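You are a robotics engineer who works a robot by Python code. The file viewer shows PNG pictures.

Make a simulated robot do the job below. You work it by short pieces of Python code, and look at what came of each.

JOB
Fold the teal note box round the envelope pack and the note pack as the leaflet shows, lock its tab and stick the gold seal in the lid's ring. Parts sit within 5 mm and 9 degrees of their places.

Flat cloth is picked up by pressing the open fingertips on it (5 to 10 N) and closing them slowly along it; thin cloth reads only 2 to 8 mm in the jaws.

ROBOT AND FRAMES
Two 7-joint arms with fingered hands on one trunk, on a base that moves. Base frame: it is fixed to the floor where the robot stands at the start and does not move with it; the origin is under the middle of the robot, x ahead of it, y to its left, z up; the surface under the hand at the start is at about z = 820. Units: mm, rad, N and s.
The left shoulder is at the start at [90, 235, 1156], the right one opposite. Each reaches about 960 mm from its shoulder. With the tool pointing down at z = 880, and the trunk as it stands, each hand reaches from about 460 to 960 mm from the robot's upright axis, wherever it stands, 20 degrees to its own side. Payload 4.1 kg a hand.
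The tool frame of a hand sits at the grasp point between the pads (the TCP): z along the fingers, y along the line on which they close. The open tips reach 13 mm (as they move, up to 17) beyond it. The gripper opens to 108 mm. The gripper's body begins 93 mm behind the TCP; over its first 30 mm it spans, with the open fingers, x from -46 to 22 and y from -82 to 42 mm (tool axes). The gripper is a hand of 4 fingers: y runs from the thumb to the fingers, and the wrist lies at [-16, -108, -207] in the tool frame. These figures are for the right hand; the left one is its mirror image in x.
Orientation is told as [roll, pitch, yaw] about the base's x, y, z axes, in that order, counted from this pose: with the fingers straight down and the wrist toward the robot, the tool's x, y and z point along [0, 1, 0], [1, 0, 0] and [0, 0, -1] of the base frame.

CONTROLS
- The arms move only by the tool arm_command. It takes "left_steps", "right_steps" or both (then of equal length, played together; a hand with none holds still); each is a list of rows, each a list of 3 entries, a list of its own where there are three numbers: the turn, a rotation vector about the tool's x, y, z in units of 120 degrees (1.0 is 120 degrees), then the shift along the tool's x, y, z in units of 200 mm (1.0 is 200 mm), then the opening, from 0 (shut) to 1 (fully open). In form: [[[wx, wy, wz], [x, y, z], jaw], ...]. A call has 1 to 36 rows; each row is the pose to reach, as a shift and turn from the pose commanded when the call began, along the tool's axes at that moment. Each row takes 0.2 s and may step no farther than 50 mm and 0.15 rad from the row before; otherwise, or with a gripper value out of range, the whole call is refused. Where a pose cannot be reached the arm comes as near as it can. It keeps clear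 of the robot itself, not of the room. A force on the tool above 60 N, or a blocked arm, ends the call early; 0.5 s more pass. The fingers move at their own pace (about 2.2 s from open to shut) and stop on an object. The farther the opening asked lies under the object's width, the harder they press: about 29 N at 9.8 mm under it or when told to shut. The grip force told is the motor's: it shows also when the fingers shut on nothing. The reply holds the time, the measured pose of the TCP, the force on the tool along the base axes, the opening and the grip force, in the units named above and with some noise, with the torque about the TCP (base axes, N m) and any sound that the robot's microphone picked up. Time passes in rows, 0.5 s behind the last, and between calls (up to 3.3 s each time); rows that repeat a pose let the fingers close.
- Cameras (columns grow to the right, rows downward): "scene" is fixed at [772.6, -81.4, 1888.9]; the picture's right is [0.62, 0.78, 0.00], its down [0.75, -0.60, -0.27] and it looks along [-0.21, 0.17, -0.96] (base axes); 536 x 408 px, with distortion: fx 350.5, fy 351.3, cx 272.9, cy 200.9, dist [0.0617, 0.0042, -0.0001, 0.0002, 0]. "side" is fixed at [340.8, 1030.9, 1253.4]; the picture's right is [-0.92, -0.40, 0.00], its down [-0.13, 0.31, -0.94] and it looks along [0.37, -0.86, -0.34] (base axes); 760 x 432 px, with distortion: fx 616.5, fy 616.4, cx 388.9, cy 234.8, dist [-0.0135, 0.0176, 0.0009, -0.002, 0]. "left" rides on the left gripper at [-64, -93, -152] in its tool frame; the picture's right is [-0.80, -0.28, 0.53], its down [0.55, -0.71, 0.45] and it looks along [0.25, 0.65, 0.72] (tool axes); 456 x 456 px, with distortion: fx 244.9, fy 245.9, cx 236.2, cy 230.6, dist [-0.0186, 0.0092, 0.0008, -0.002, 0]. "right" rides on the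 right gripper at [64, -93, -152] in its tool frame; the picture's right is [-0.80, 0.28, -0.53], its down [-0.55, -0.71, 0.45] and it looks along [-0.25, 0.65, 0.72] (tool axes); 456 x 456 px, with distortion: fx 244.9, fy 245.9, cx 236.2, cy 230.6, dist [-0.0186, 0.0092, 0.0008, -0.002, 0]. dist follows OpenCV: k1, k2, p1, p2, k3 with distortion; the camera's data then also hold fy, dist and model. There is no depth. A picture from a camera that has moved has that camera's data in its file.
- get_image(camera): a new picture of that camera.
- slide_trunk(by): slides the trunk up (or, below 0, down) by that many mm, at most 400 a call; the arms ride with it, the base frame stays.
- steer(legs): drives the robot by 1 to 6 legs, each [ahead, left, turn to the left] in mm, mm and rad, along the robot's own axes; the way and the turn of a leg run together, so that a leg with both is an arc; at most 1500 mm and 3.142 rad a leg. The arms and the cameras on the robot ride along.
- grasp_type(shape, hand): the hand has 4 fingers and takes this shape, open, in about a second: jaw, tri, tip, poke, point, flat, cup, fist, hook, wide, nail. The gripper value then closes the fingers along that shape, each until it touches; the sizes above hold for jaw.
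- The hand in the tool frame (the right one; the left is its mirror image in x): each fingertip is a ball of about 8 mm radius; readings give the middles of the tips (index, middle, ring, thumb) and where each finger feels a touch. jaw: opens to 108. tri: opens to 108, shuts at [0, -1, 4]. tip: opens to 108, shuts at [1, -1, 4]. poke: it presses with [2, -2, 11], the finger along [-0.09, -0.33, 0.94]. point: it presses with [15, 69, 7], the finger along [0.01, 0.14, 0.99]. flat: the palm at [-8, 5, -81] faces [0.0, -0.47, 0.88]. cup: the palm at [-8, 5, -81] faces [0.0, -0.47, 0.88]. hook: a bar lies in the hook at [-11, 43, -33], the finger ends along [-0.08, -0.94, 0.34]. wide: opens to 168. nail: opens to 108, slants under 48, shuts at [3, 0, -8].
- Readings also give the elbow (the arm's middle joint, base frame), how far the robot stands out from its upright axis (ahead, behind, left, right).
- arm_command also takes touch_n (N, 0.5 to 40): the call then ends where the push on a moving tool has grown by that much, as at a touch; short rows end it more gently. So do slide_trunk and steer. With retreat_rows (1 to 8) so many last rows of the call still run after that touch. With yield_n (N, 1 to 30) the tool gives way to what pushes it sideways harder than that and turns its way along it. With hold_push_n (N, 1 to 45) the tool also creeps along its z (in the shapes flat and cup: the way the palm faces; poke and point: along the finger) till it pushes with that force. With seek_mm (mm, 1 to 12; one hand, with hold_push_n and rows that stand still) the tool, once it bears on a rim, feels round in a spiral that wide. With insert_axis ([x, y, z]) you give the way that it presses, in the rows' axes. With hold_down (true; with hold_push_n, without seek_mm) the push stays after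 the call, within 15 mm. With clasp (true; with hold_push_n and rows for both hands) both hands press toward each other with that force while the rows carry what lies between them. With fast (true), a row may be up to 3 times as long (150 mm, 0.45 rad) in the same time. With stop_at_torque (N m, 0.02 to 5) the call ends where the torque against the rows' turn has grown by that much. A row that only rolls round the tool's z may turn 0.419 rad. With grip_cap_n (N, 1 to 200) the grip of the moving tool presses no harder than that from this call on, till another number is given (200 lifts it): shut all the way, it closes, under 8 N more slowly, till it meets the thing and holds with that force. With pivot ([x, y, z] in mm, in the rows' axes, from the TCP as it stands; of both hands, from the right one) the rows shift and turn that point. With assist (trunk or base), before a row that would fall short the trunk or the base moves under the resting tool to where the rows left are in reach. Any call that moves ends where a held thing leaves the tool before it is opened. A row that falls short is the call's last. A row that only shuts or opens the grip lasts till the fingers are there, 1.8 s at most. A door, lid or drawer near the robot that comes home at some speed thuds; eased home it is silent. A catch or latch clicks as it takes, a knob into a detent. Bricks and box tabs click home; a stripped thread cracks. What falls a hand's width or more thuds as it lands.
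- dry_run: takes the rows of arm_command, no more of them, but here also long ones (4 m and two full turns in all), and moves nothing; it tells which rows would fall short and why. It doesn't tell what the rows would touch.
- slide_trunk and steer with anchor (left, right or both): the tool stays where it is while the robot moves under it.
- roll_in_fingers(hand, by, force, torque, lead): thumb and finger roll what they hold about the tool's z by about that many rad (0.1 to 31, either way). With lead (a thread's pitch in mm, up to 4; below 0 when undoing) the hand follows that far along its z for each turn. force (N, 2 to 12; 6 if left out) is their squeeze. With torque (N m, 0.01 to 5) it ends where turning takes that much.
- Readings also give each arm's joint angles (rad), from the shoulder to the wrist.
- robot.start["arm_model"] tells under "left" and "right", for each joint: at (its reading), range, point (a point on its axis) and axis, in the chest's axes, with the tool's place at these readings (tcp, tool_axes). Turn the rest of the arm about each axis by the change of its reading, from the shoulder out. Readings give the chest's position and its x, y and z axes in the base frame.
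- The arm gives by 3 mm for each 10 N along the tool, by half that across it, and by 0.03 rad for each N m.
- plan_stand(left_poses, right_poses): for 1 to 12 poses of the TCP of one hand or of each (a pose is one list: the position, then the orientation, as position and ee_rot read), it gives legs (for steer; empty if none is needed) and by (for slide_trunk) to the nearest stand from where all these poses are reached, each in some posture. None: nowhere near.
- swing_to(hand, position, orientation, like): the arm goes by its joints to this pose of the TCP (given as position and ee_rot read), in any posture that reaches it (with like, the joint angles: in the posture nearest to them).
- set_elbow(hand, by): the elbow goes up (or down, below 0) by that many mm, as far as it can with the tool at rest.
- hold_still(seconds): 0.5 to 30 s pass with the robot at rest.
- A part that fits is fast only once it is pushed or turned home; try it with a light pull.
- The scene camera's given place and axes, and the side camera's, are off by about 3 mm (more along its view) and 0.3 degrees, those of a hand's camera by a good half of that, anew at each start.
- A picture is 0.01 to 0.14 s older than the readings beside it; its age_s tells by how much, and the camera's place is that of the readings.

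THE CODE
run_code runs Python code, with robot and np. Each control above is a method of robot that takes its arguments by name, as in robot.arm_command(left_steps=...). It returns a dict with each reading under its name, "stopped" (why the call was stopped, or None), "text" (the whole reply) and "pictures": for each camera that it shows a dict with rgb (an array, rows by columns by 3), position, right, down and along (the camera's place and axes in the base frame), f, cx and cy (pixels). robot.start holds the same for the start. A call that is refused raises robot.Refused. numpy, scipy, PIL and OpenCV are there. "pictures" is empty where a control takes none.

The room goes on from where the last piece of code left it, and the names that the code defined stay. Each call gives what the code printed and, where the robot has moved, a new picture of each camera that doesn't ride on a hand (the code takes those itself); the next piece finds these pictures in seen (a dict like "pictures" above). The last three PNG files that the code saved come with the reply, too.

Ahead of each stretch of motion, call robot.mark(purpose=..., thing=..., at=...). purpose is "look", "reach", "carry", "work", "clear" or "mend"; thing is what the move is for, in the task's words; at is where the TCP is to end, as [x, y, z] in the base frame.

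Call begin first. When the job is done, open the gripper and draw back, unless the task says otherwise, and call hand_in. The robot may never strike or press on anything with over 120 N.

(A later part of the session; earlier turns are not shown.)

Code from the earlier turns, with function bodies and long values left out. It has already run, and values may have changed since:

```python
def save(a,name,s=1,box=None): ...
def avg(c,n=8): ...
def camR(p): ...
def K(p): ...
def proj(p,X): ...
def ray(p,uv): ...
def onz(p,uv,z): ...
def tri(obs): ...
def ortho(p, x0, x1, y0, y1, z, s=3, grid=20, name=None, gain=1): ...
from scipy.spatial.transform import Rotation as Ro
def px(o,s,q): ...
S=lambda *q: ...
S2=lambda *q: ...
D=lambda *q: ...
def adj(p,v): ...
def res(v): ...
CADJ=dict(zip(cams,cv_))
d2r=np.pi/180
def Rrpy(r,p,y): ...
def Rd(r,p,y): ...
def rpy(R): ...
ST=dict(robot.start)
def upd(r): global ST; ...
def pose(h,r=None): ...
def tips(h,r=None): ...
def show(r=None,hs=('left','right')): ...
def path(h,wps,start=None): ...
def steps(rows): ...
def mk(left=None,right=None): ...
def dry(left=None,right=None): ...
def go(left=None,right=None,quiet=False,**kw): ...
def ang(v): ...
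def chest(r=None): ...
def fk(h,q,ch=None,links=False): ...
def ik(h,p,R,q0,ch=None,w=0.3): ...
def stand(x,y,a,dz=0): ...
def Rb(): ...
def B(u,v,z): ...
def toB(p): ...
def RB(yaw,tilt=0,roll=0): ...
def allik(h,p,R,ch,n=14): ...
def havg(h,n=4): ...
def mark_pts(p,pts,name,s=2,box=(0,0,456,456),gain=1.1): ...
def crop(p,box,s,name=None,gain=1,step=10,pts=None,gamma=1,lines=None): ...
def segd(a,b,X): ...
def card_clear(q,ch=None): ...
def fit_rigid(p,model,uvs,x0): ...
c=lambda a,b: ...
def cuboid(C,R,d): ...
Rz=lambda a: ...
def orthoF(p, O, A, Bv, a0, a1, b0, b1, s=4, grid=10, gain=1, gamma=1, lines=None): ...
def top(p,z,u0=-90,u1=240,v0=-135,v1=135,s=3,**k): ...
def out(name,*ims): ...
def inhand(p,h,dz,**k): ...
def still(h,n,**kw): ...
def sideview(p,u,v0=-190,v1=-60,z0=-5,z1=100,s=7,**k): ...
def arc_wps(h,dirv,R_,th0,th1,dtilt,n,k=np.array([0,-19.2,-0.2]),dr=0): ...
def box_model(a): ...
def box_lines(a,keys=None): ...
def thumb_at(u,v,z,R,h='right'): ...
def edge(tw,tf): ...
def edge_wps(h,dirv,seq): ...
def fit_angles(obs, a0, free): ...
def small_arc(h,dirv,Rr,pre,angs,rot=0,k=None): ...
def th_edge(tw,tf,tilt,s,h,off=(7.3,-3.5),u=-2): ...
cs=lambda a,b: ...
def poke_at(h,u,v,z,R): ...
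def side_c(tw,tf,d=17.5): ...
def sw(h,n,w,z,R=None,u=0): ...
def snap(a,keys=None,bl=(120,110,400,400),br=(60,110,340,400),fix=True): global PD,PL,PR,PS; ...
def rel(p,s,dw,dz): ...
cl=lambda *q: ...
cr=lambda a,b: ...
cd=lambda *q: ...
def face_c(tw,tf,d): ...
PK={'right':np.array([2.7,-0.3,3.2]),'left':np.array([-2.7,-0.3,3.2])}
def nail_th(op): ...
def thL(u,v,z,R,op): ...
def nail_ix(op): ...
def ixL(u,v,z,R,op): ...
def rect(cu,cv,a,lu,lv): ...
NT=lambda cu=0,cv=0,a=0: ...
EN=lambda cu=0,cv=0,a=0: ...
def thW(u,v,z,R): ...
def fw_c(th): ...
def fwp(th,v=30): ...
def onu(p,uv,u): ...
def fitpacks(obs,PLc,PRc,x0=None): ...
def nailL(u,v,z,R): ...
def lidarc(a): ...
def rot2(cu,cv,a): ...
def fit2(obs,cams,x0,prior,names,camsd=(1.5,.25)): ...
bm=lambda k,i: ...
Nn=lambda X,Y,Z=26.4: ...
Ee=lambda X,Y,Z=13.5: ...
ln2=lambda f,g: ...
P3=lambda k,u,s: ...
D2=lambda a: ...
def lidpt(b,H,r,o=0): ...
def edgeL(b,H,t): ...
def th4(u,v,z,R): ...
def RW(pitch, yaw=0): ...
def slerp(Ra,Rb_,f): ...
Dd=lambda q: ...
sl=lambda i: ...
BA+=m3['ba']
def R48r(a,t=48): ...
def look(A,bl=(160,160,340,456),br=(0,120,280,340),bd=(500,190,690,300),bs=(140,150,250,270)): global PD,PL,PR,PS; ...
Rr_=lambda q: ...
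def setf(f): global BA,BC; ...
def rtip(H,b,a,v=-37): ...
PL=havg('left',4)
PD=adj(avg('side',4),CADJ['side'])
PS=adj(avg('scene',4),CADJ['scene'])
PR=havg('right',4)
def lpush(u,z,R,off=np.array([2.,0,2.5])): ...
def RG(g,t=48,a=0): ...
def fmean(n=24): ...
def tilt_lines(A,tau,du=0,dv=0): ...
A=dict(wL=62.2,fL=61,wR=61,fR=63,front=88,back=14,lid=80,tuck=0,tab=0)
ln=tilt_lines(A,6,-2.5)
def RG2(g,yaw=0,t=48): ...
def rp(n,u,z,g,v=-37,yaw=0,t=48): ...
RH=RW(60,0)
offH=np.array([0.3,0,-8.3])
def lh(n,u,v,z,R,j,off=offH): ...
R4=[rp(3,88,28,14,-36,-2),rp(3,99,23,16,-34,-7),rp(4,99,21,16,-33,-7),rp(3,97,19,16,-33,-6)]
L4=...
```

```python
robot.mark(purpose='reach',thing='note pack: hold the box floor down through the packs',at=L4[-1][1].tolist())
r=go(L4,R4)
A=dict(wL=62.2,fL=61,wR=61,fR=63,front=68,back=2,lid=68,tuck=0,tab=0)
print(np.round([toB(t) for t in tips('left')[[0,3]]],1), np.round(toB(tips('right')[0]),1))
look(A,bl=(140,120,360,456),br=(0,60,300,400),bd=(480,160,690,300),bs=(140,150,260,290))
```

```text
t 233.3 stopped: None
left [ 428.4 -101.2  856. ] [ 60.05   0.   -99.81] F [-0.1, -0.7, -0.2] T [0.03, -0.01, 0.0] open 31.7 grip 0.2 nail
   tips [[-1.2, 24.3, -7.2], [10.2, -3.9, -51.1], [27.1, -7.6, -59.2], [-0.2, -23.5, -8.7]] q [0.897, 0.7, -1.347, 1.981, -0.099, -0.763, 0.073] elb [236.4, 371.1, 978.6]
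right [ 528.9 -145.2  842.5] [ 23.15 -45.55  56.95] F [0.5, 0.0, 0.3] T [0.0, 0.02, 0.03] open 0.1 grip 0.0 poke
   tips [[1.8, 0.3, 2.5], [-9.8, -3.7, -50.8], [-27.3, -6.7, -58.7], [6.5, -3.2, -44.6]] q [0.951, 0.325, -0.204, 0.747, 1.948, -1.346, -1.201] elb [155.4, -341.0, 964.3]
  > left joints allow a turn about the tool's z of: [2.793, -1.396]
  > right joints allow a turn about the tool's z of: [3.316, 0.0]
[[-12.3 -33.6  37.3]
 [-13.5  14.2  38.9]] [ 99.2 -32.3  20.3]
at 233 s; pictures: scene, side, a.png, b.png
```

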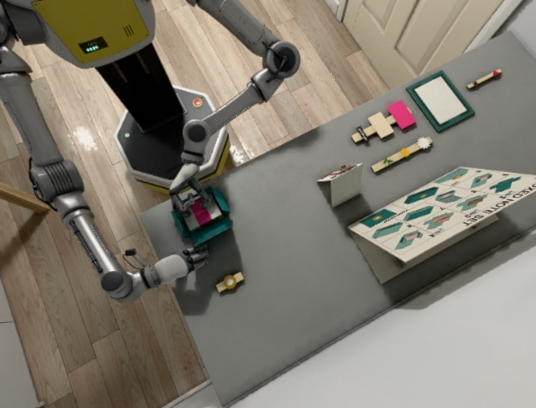

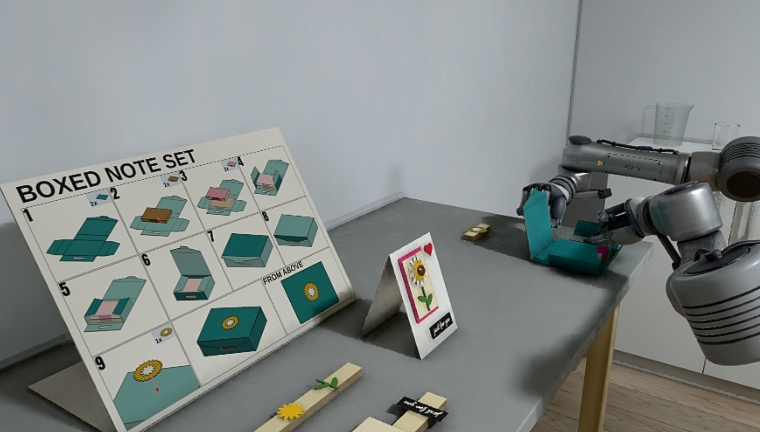

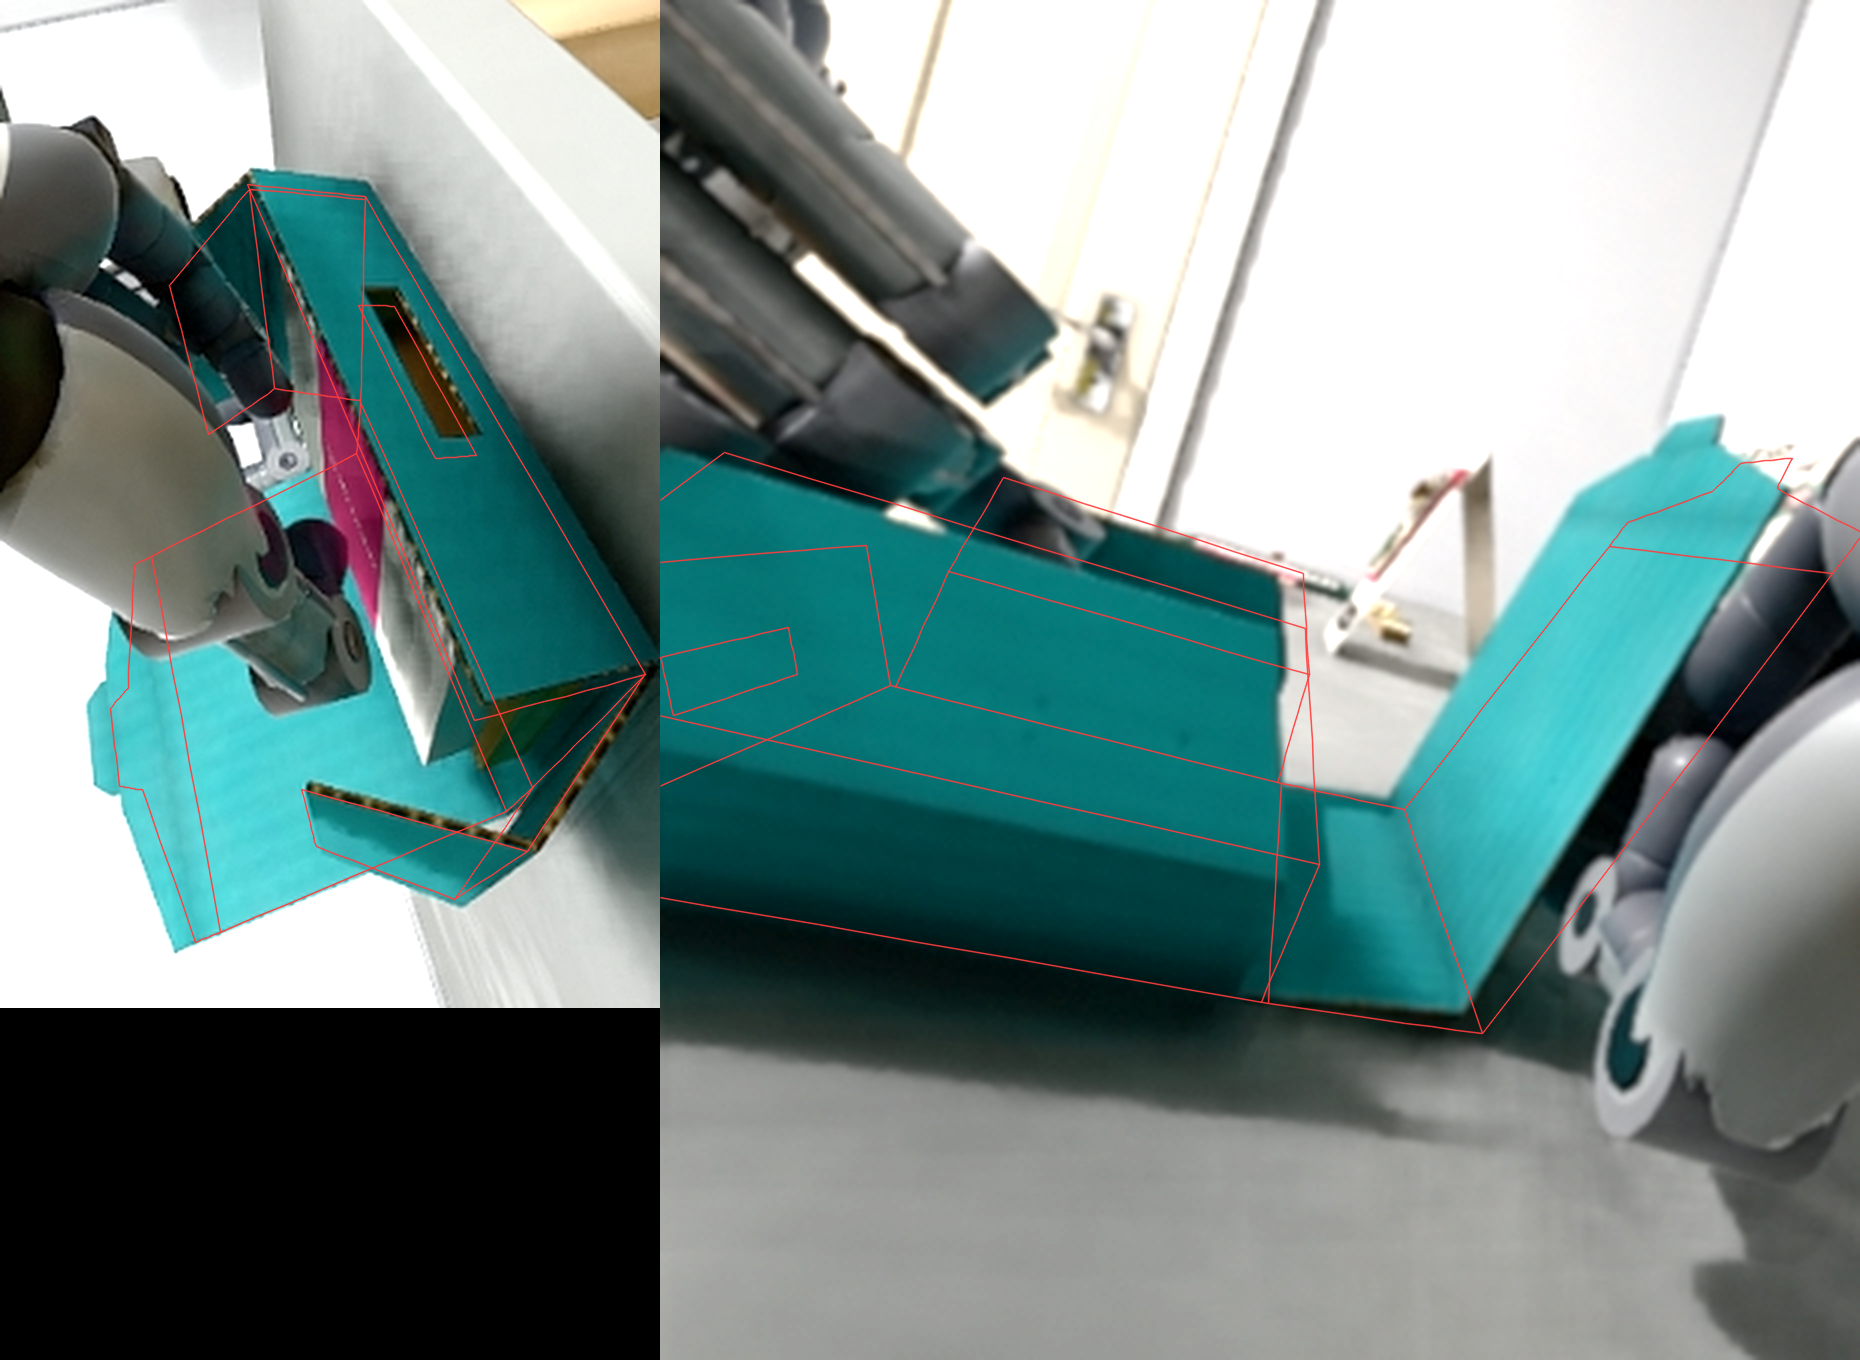

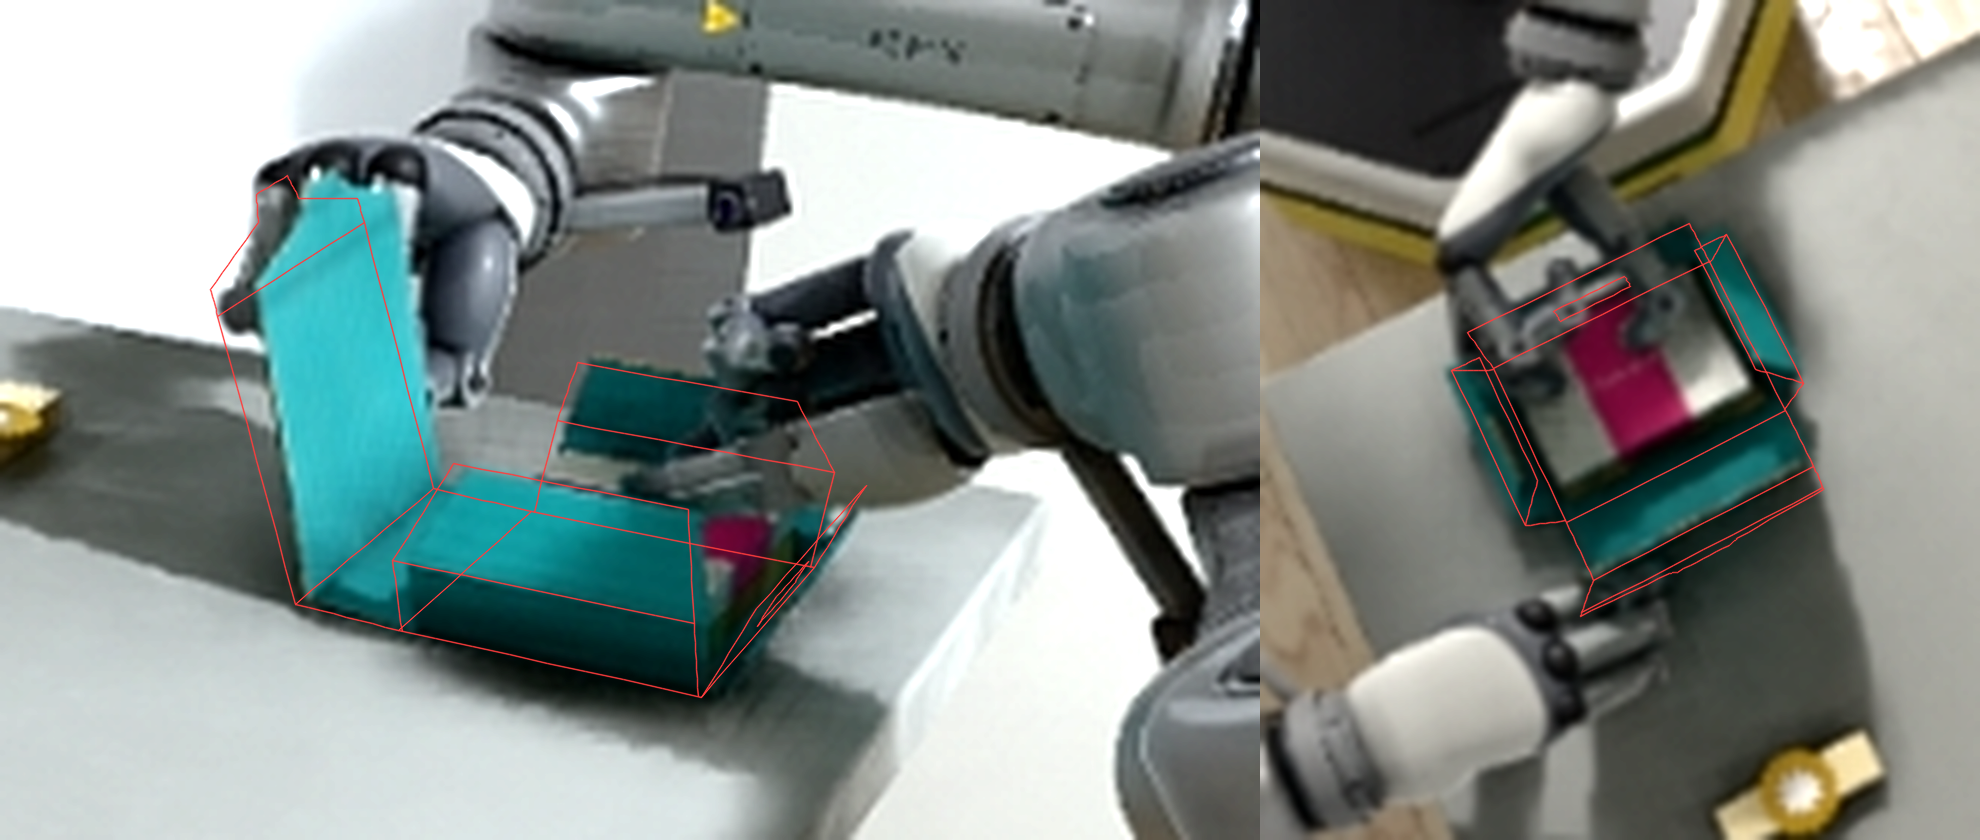

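```python
robot.mark(purpose='work',thing='note pack: hold the box floor down through the packs',at=lh(1,-12,-10,33,RH,.3)[1].tolist())
r=go([lh(5,-12,-10,29,RH,.3)],None,touch_n=8)
print(np.round([toB(t) for t in tips('left')[[0,3]]],1), np.round(toB(tips('right')[0]),1))
PL=havg('left',4);PD=adj(avg('side',4),CADJ['side']);PS=adj(avg('scene',4),CADJ['scene']);PR=havg('right',4)
A=dict(wL=62.2,fL=61,wR=61,fR=63,front=68,back=5,lid=73,tuck=0,tab=0); ln=tilt_lines(A,0,-3.5,-2)
out('a.png',crop(PR,(100,140,300,340),7,None,1.9,10,gamma=.85,lines=ln))
out('b.png',crop(PD,(510,175,630,285),8,None,1.9,10,lines=ln),crop(PS,(165,180,240,255),12,None,1.5,10,lines=ln))
out('c.png',crop(PL,(150,160,380,456),4,None,1.6,10,gamma=.85),crop(PL,(150,160,380,456),4,None,1.6,10,gamma=.85,lines=ln))
```

```text
t 235.1 stopped: stopped in row 5 (left hand): the force on the tool changed by as much as was asked; the commanded pose now lies on the row's line, as far along as the tool got
left [ 429.7 -103.9  852.9] [  60.16   -0.23 -100.38] F [-0.5, 0.8, 1.8] T [-0.03, 0.02, 0.0] open 32.6 grip 0.1 nail
   tips [[-1.2, 24.3, -7.2], [10.2, -3.9, -51.1], [27.1, -7.6, -59.2], [0.2, -24.7, -9.1]] q [0.887, 0.695, -1.342, 1.962, -0.108, -0.737, 0.07] elb [235.5, 368.7, 974.6]
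  > left_touch: [[-5.5, 21.6, 0.8], -, -, -]
  > left joints allow a turn about the tool's z of: [2.793, -1.222]
  > stopped in row 5 (left hand): the force on the tool changed by as much as was asked; the commanded pose now lies on the row's line, as far along as the tool got
[[-10.8 -35.9  34.2]
 [-11.6  13.1  36.2]] [ 99.  -32.3  20.4]
at 235 s; pictures: scene, side, a.png, b.png, c.png
```

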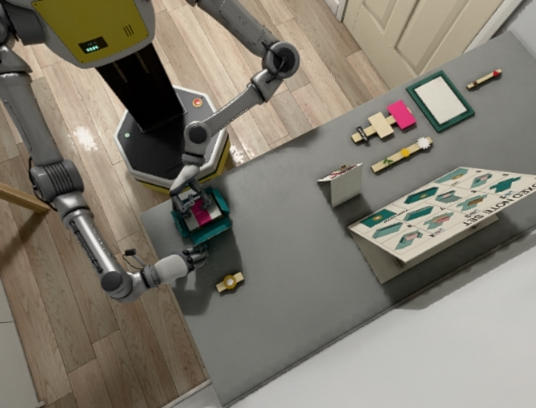

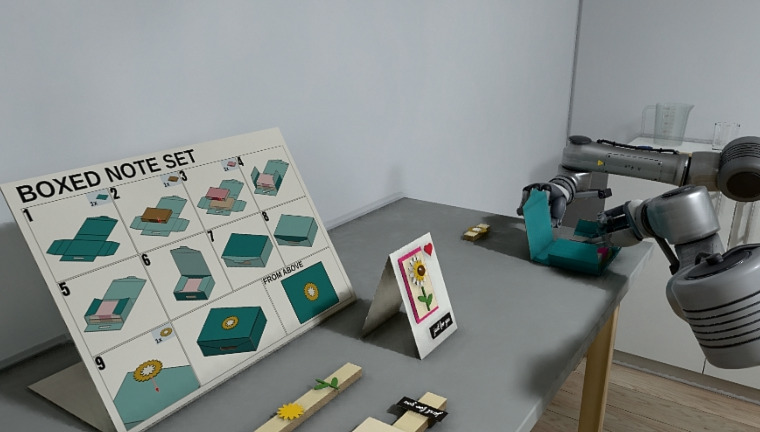

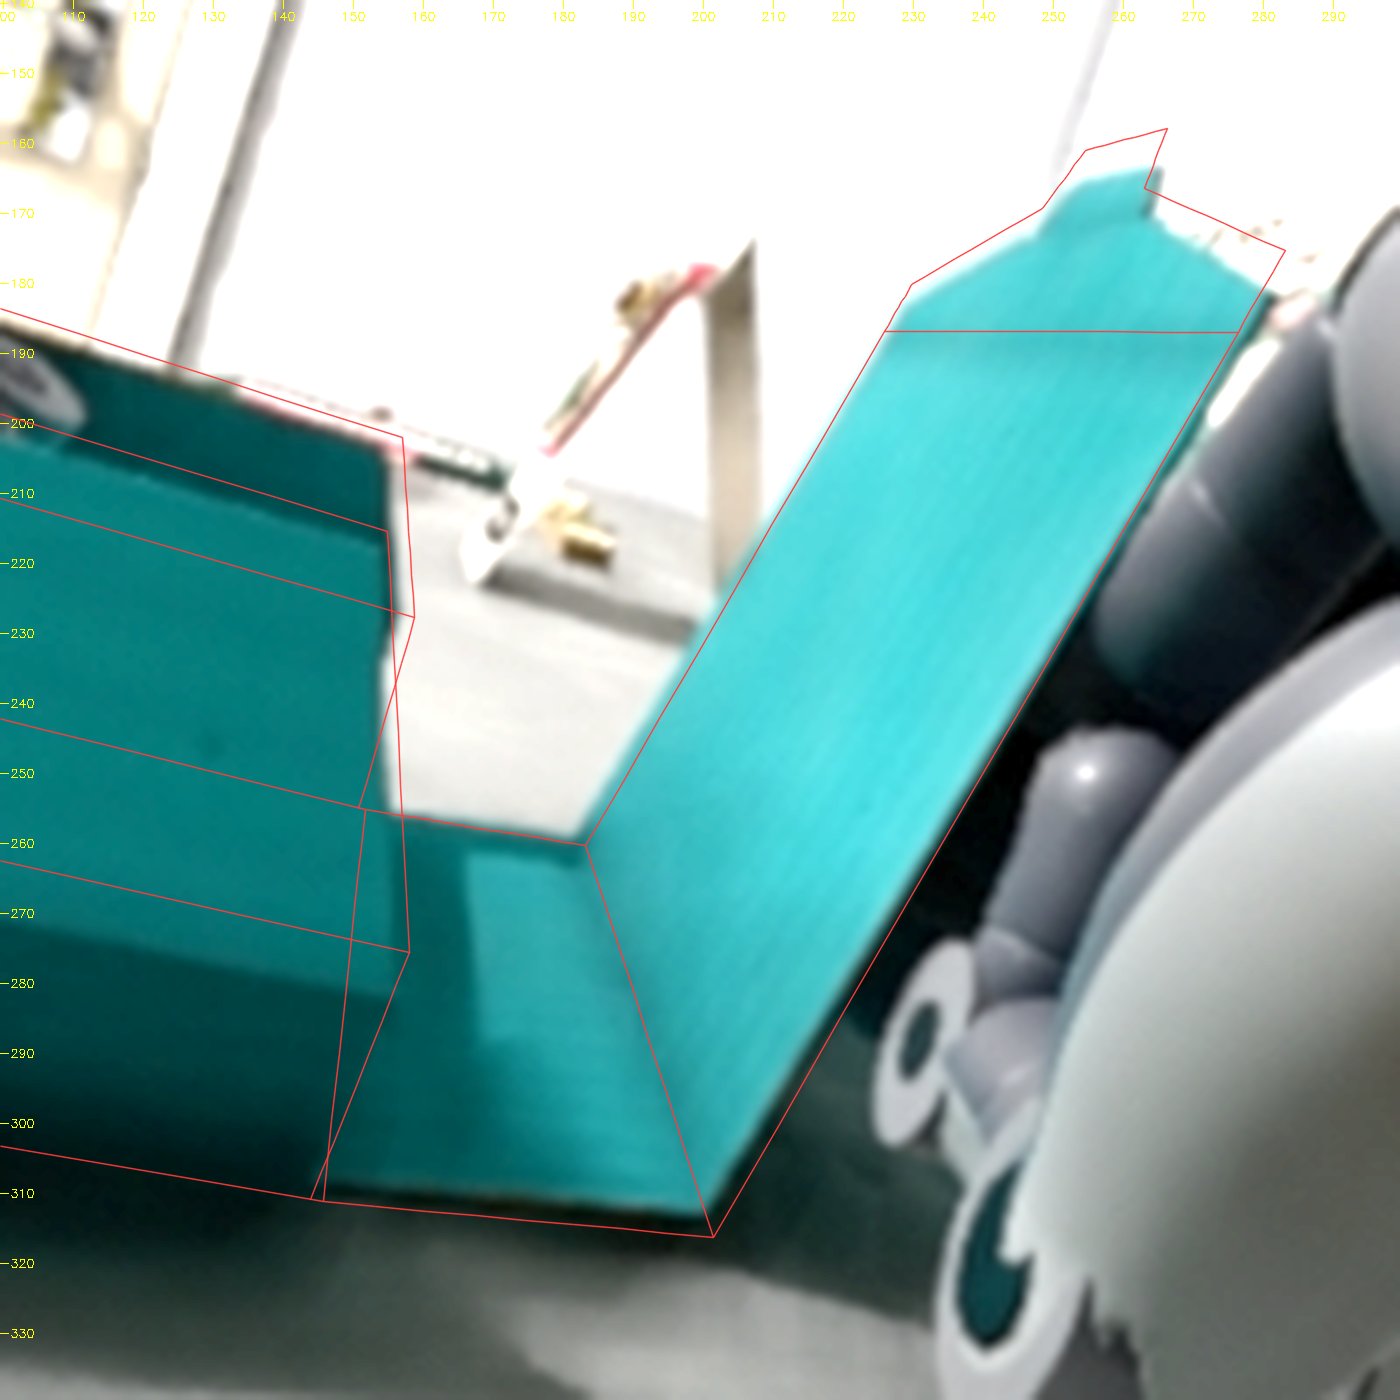

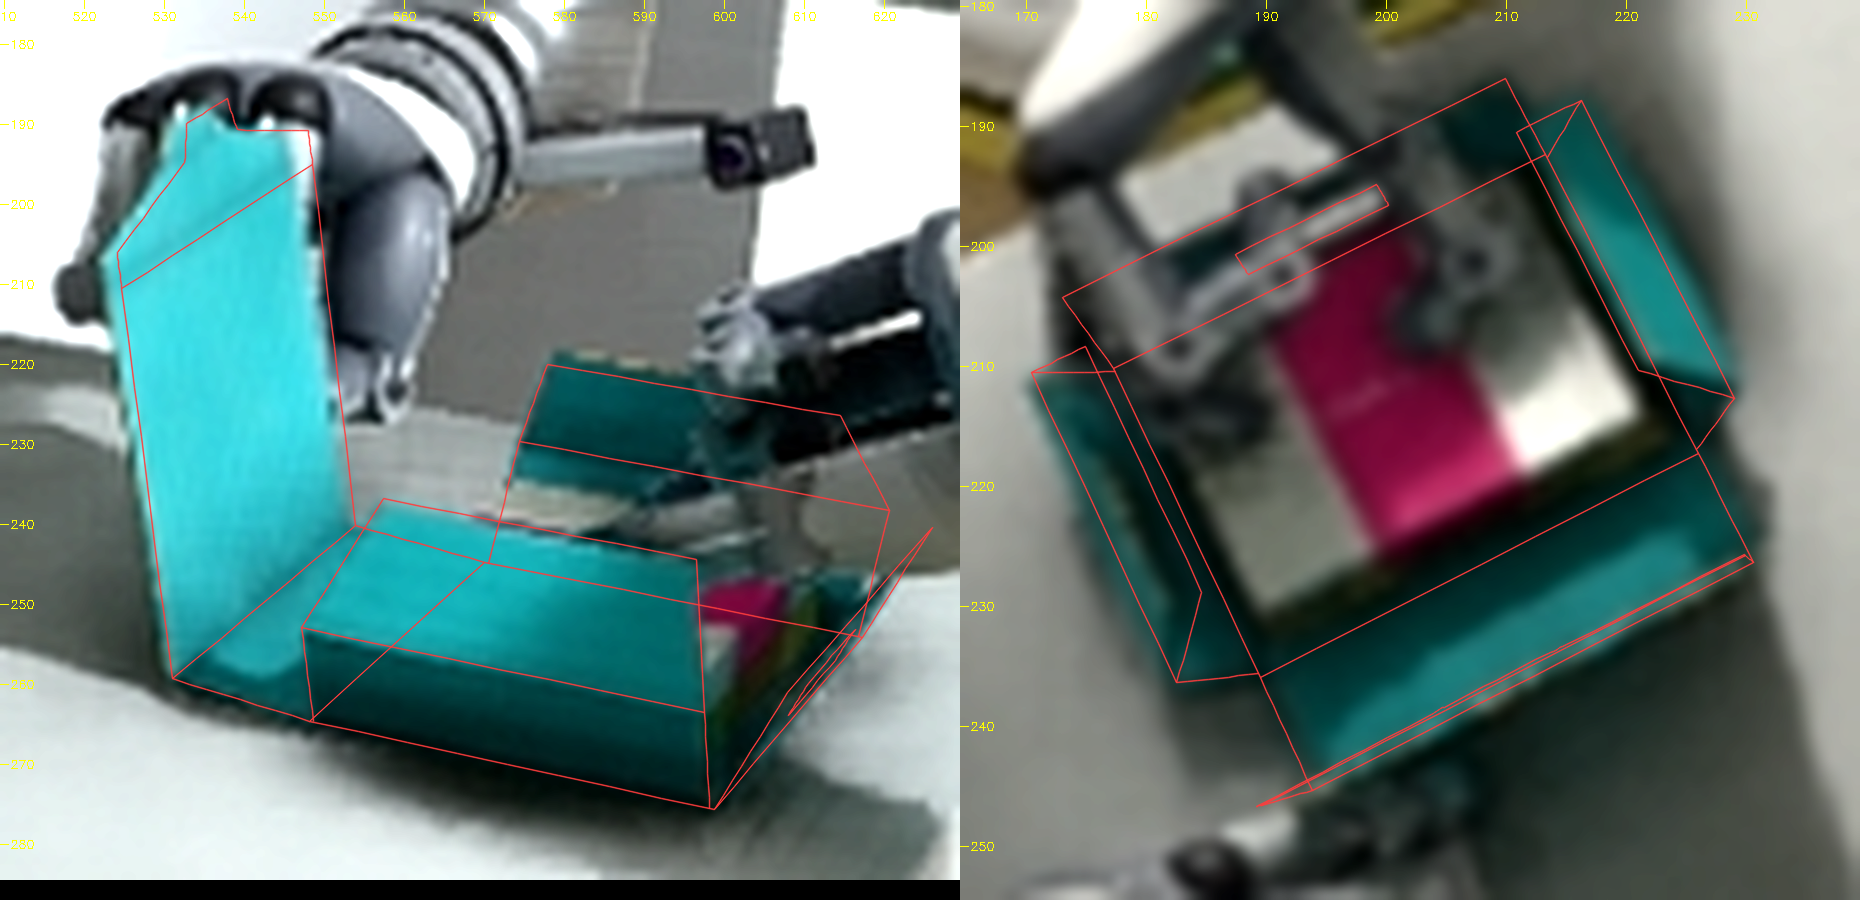

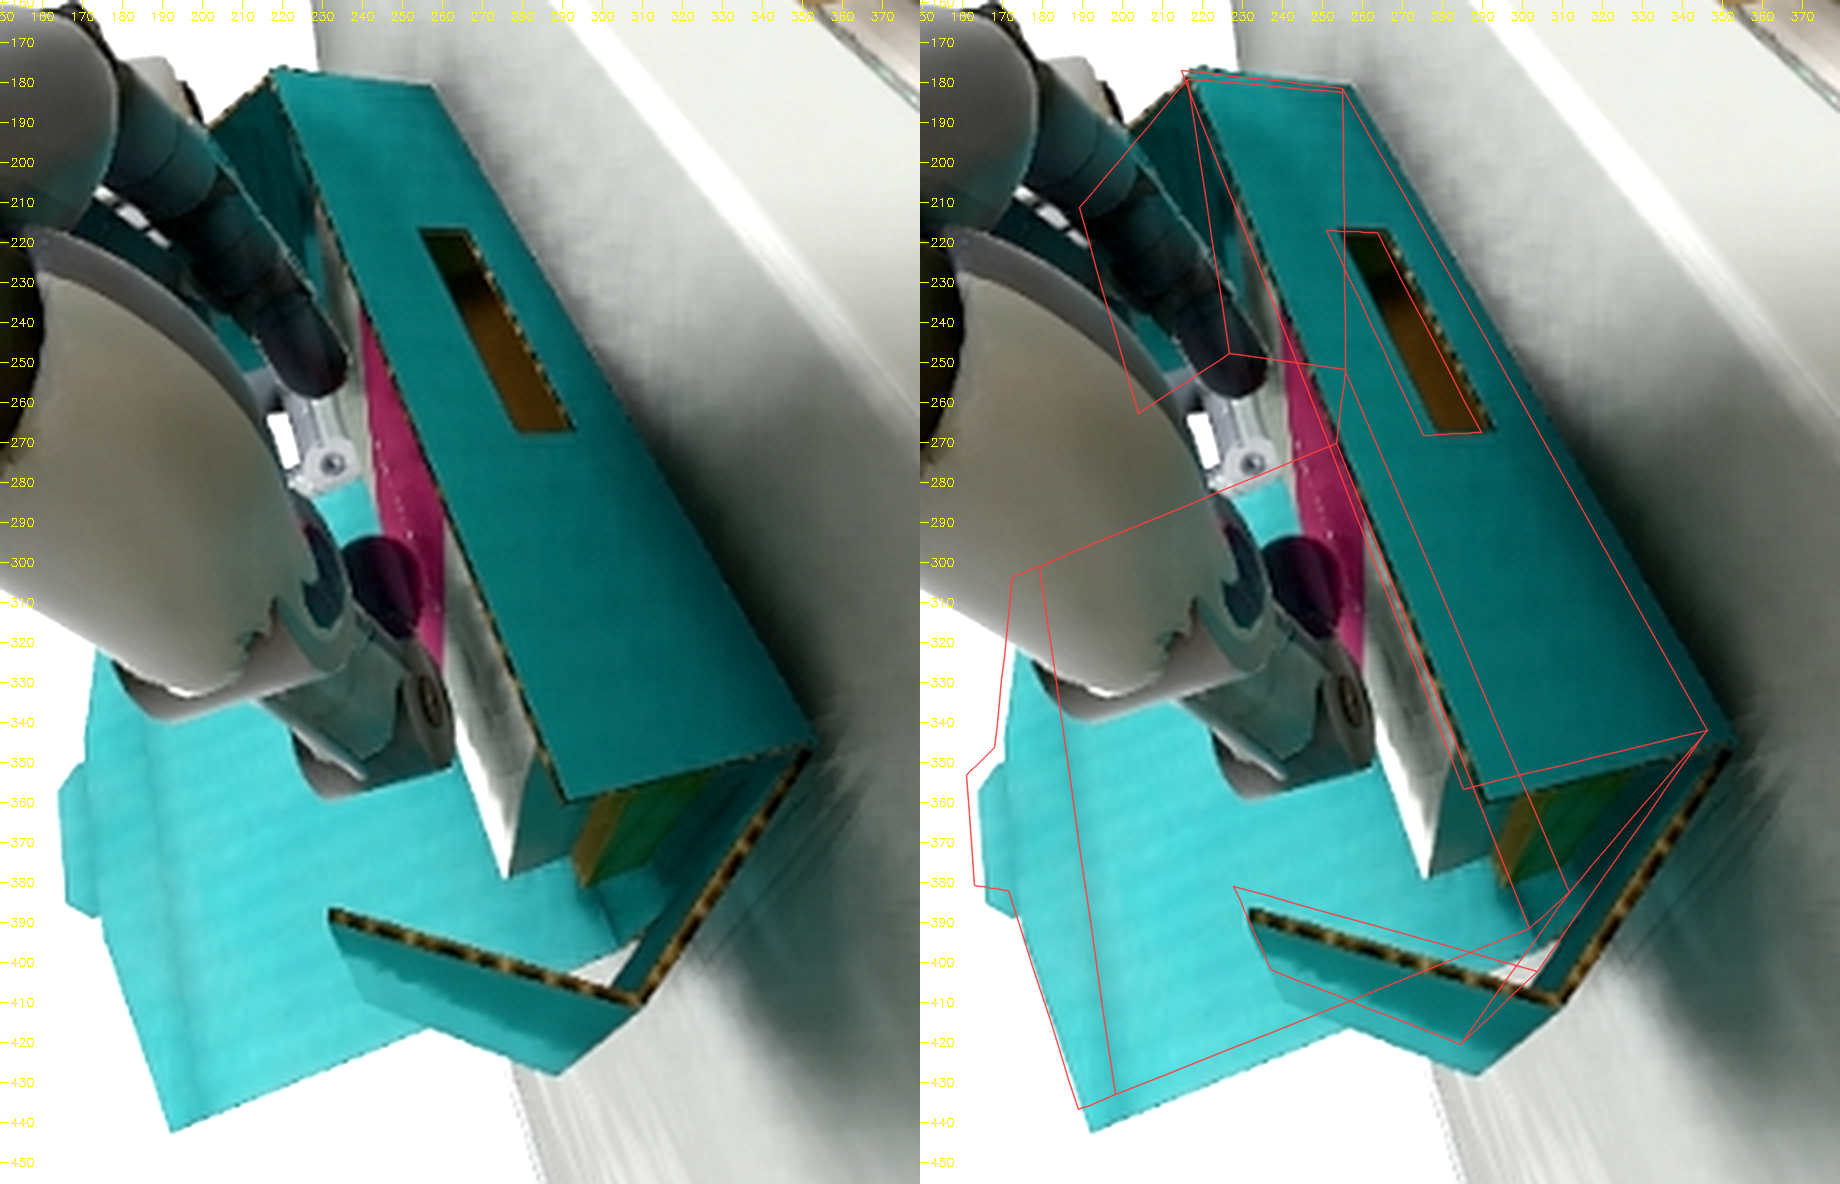

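```python
BC=B(-3.5,-.5,0); BCb=BC.copy(); BCa=BC.copy(); BAa=BAb=BA
def ball(b,lid,r): return lidpt(b,b+lid,r,8.15)
def rb(n,b,lid,r,g,v=-33,yaw=0,t=48): c=ball(b,lid,r); return rp(n,c[0],c[2],g,v,yaw,t)
R5=[rb(4,8,78,10.5,15,-33,-3),rb(3,16,83,11.5,14,-33,-1),rb(3,30,84,12.5,10,-32,0),rb(4,48,85,13.5,5,-31,0)]
pl,Rl=pose('left'); L5=[(3,pl+[0,0,-2.0],None,None)]
print([np.round(toB(w[1]+w[2]@PK['right']),1) for w in R5]); dry(L5,R5)
robot.mark(purpose='work',thing='back wall of the note box: fold it up, the floor held down',at=R5[1][1].tolist())
r=go(L5,R5[:2])
print(np.round([toB(t) for t in tips('left')[[0,3]]],1), np.round(toB(tips('right')[0]),1))
A=dict(wL=62.2,fL=61,wR=61,fR=63,front=68,back=16,lid=83,tuck=0,tab=0)
look(A,bl=(140,120,380,456),br=(0,100,300,360),bd=(480,160,690,300),bs=(140,150,260,290))
```

```text
[array([ 88. , -33. ,  14.2]), array([ 84.5, -33. ,  21.5]), array([ 77.4, -32. ,  31.1]), array([ 65.2, -31. ,  40. ])]
{'left_steps': (14, array([0.92, 0.  ])), 'right_steps': (14, array([5.06, 0.03]))}
every row is in reach
left fingertips at the last pose, as now bent (base frame): [[419.0, -125.0, 851.0], [391.0, -92.0, 883.0], [394.0, -88.0, 902.0], [426.0, -77.0, 853.0]]
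right fingertips at the last pose, as now bent (base frame): [[490.0, -135.0, 863.0], [496.0, -180.0, 894.0], [512.0, -191.0, 895.0], [482.0, -172.0, 891.0]]
t 236.9 stopped: None
left [ 429.3 -103.9  852.4] [  60.28   -0.23 -100.44] F [0.9, 0.4, 8.0] T [-0.15, 0.04, 0.02] open 33.1 grip 0.0 nail
   tips [[-0.8, 24.3, -8.0], [10.2, -3.9, -51.1], [27.1, -7.6, -59.2], [0.2, -24.7, -9.1]] q [0.881, 0.693, -1.34, 1.96, -0.117, -0.735, 0.072] elb [235.9, 371.3, 970.4]
right [ 511.3 -143.6  844.5] [ 20.63 -46.35  63.48] F [1.9, 0.0, -0.2] T [0.01, 0.03, 0.0] open 0.1 grip 0.1 poke
   tips [[1.5, 0.0, 3.3], [-9.8, -3.7, -50.8], [-27.3, -6.7, -58.7], [6.5, -3.2, -44.6]] q [0.951, 0.326, -0.202, 0.752, 1.955, -1.421, -1.236] elb [157.2, -341.8, 968.5]
  > left_touch: [[-3.9, 22.3, 1.2], -, -, -]
  > right_touch: [[8.9, -0.1, 4.2], -, -, -]
  > left joints allow a turn about the tool's z of: [2.793, -1.222]
  > right joints allow a turn about the tool's z of: [3.316, 0.0]
[[ -8.2 -35.5  34.5]
 [ -8.5  13.5  35.7]] [ 85.1 -33.1  21.4]
at 237 s; pictures: scene, side, a.png, b.png
```

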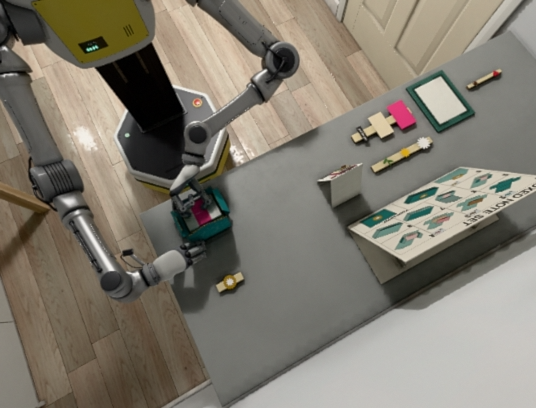

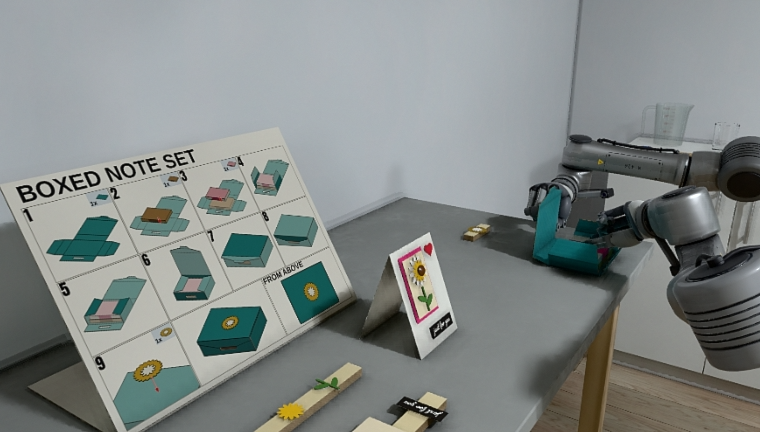

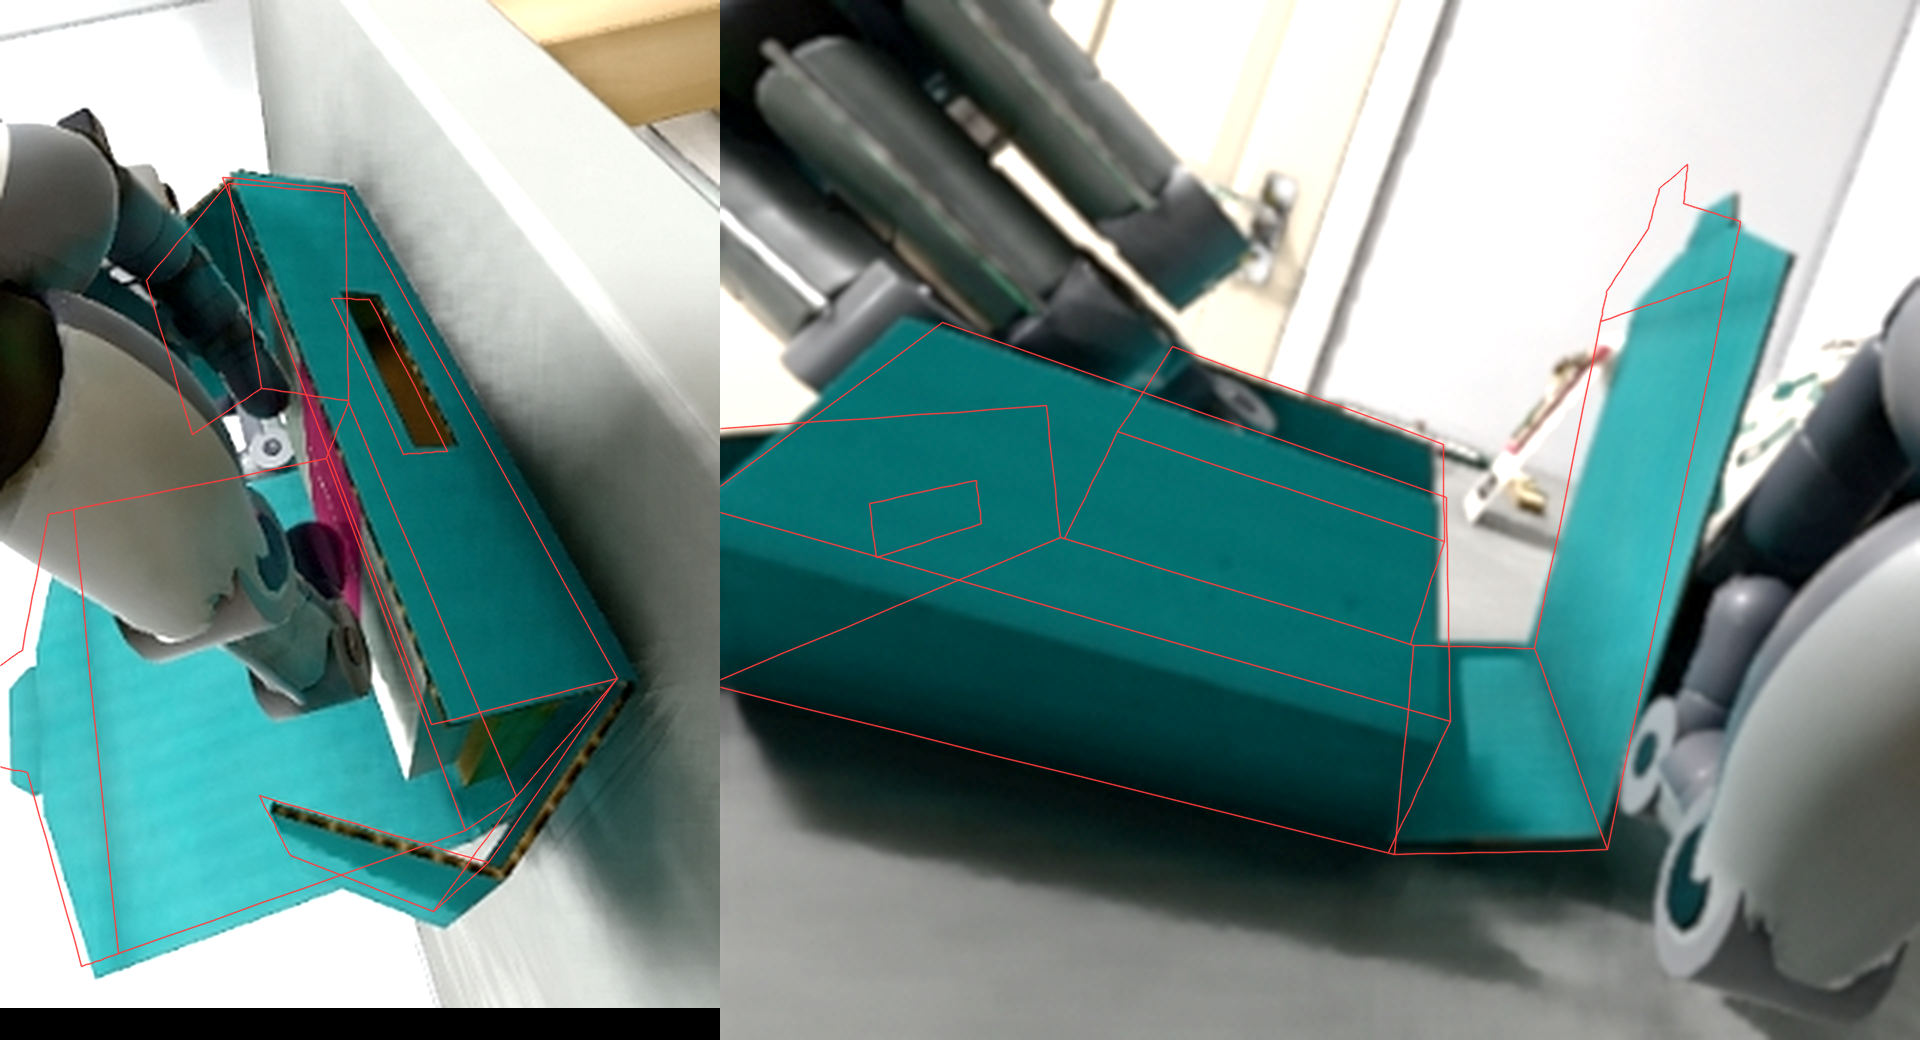

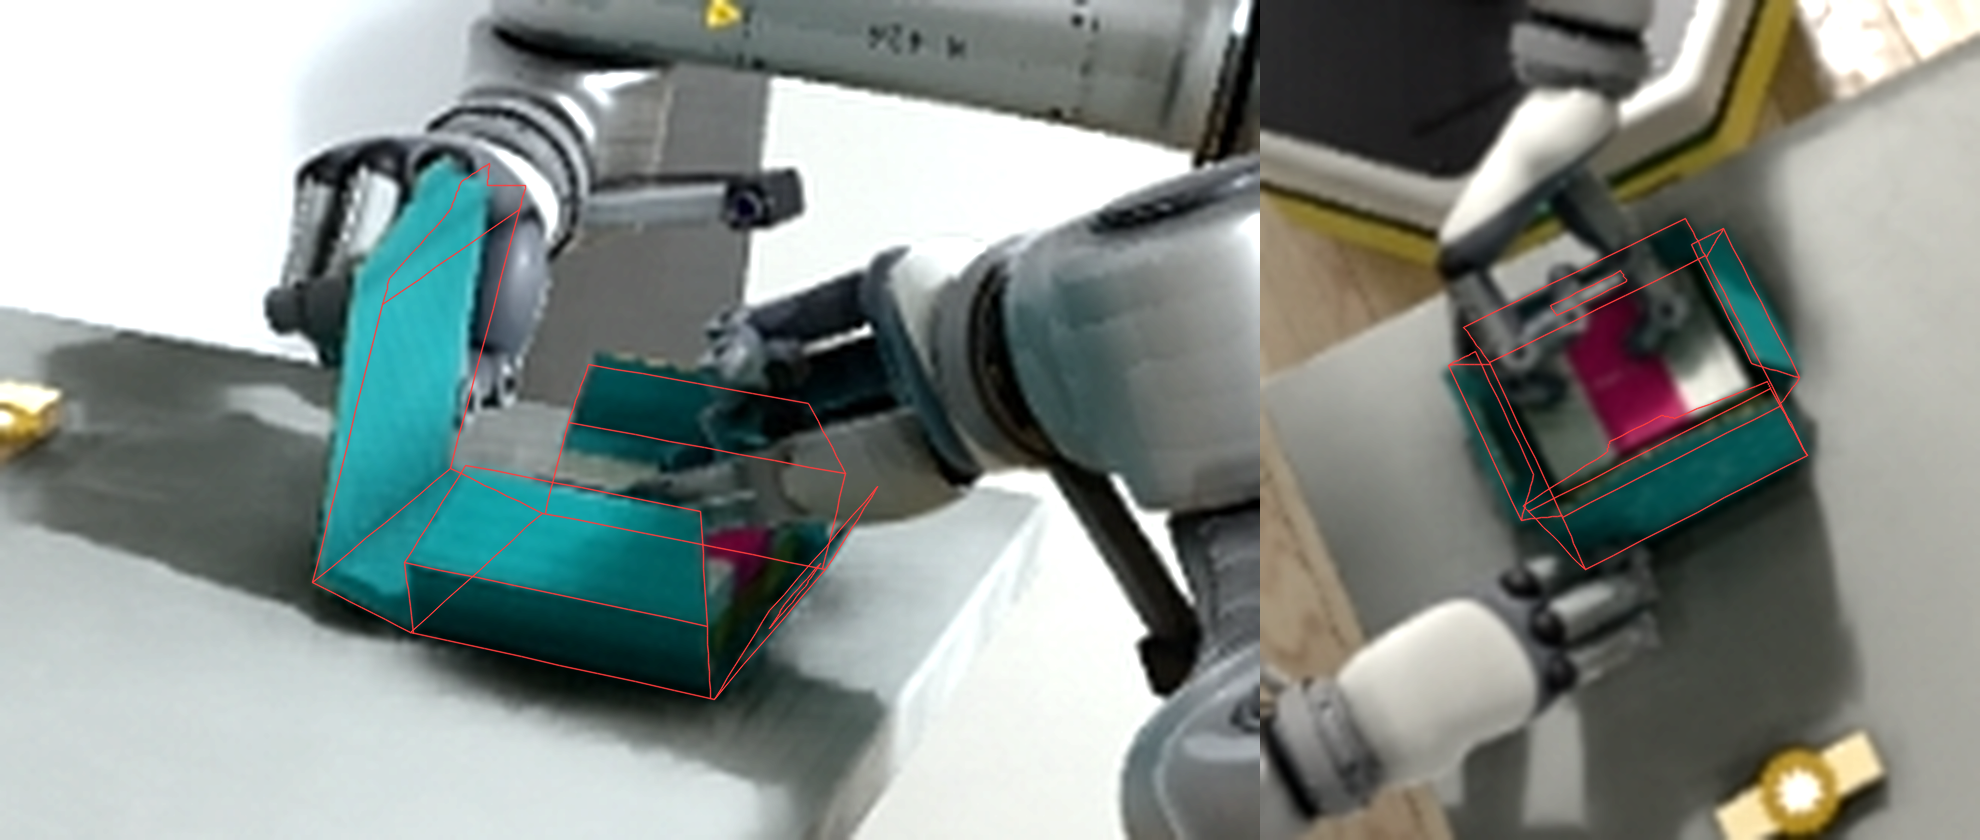

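```python
R5=[rb(3,32,80,11.5,10,-32,0),rb(4,52,81,12,5,-31,0)]
robot.mark(purpose='work',thing='back wall of the note box: fold it up, the floor held down',at=R5[1][1].tolist())
r=go(None,R5); show(r,['left'])
print(np.round([toB(t) for t in tips('left')[[0,3]]],1), np.round(toB(tips('right')[0]),1))
A=dict(wL=62.2,fL=61,wR=61,fR=63,front=68,back=52,lid=79,tuck=0,tab=0)
look(A,bl=(100,120,380,456),br=(0,100,300,360),bd=(480,160,690,300),bs=(140,150,260,290))
```

```text
t 238.6 stopped: None
right [ 490.1 -137.5  863.3] [  7.51 -47.73  74.14] F [1.4, -0.9, 0.7] T [-0.01, -0.01, 0.02] open 0.1 grip 0.0 poke
   tips [[1.5, 0.0, 3.3], [-9.8, -3.7, -50.8], [-27.3, -6.7, -58.7], [6.5, -3.2, -44.6]] q [0.829, 0.368, -0.211, 1.073, 1.937, -1.353, -1.211] elb [122.0, -365.7, 931.2]
  > left_touch: [[-3.7, 22.1, 0.3], -, -, -]
  > right_touch: [[7.7, -2.8, 6.1], -, -, -]
  > right joints allow a turn about the tool's z of: [4.014, -0.524]
t 238.6 stopped: None
left [ 429.2 -104.   852.4] [  60.28   -0.23 -100.44] F [1.2, 0.7, 6.6] T [-0.16, 0.1, 0.01] open 33.1 grip 0.0 nail
   tips [[-0.8, 24.3, -8.0], [10.2, -3.9, -51.1], [27.1, -7.6, -59.2], [0.2, -24.7, -9.1]] q [0.881, 0.693, -1.34, 1.96, -0.117, -0.733, 0.072] elb [235.9, 371.3, 970.4]
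  > left_touch: [[-3.7, 22.1, 0.3], -, -, -]
  > right_touch: [[7.7, -2.8, 6.1], -, -, -]
  > right joints allow a turn about the tool's z of: [4.014, -0.524]
[[ -8.3 -35.6  34.5]
 [ -8.6  13.4  35.7]] [ 63.4 -30.9  39.9]
at 239 s; pictures: scene, side, b.png
```

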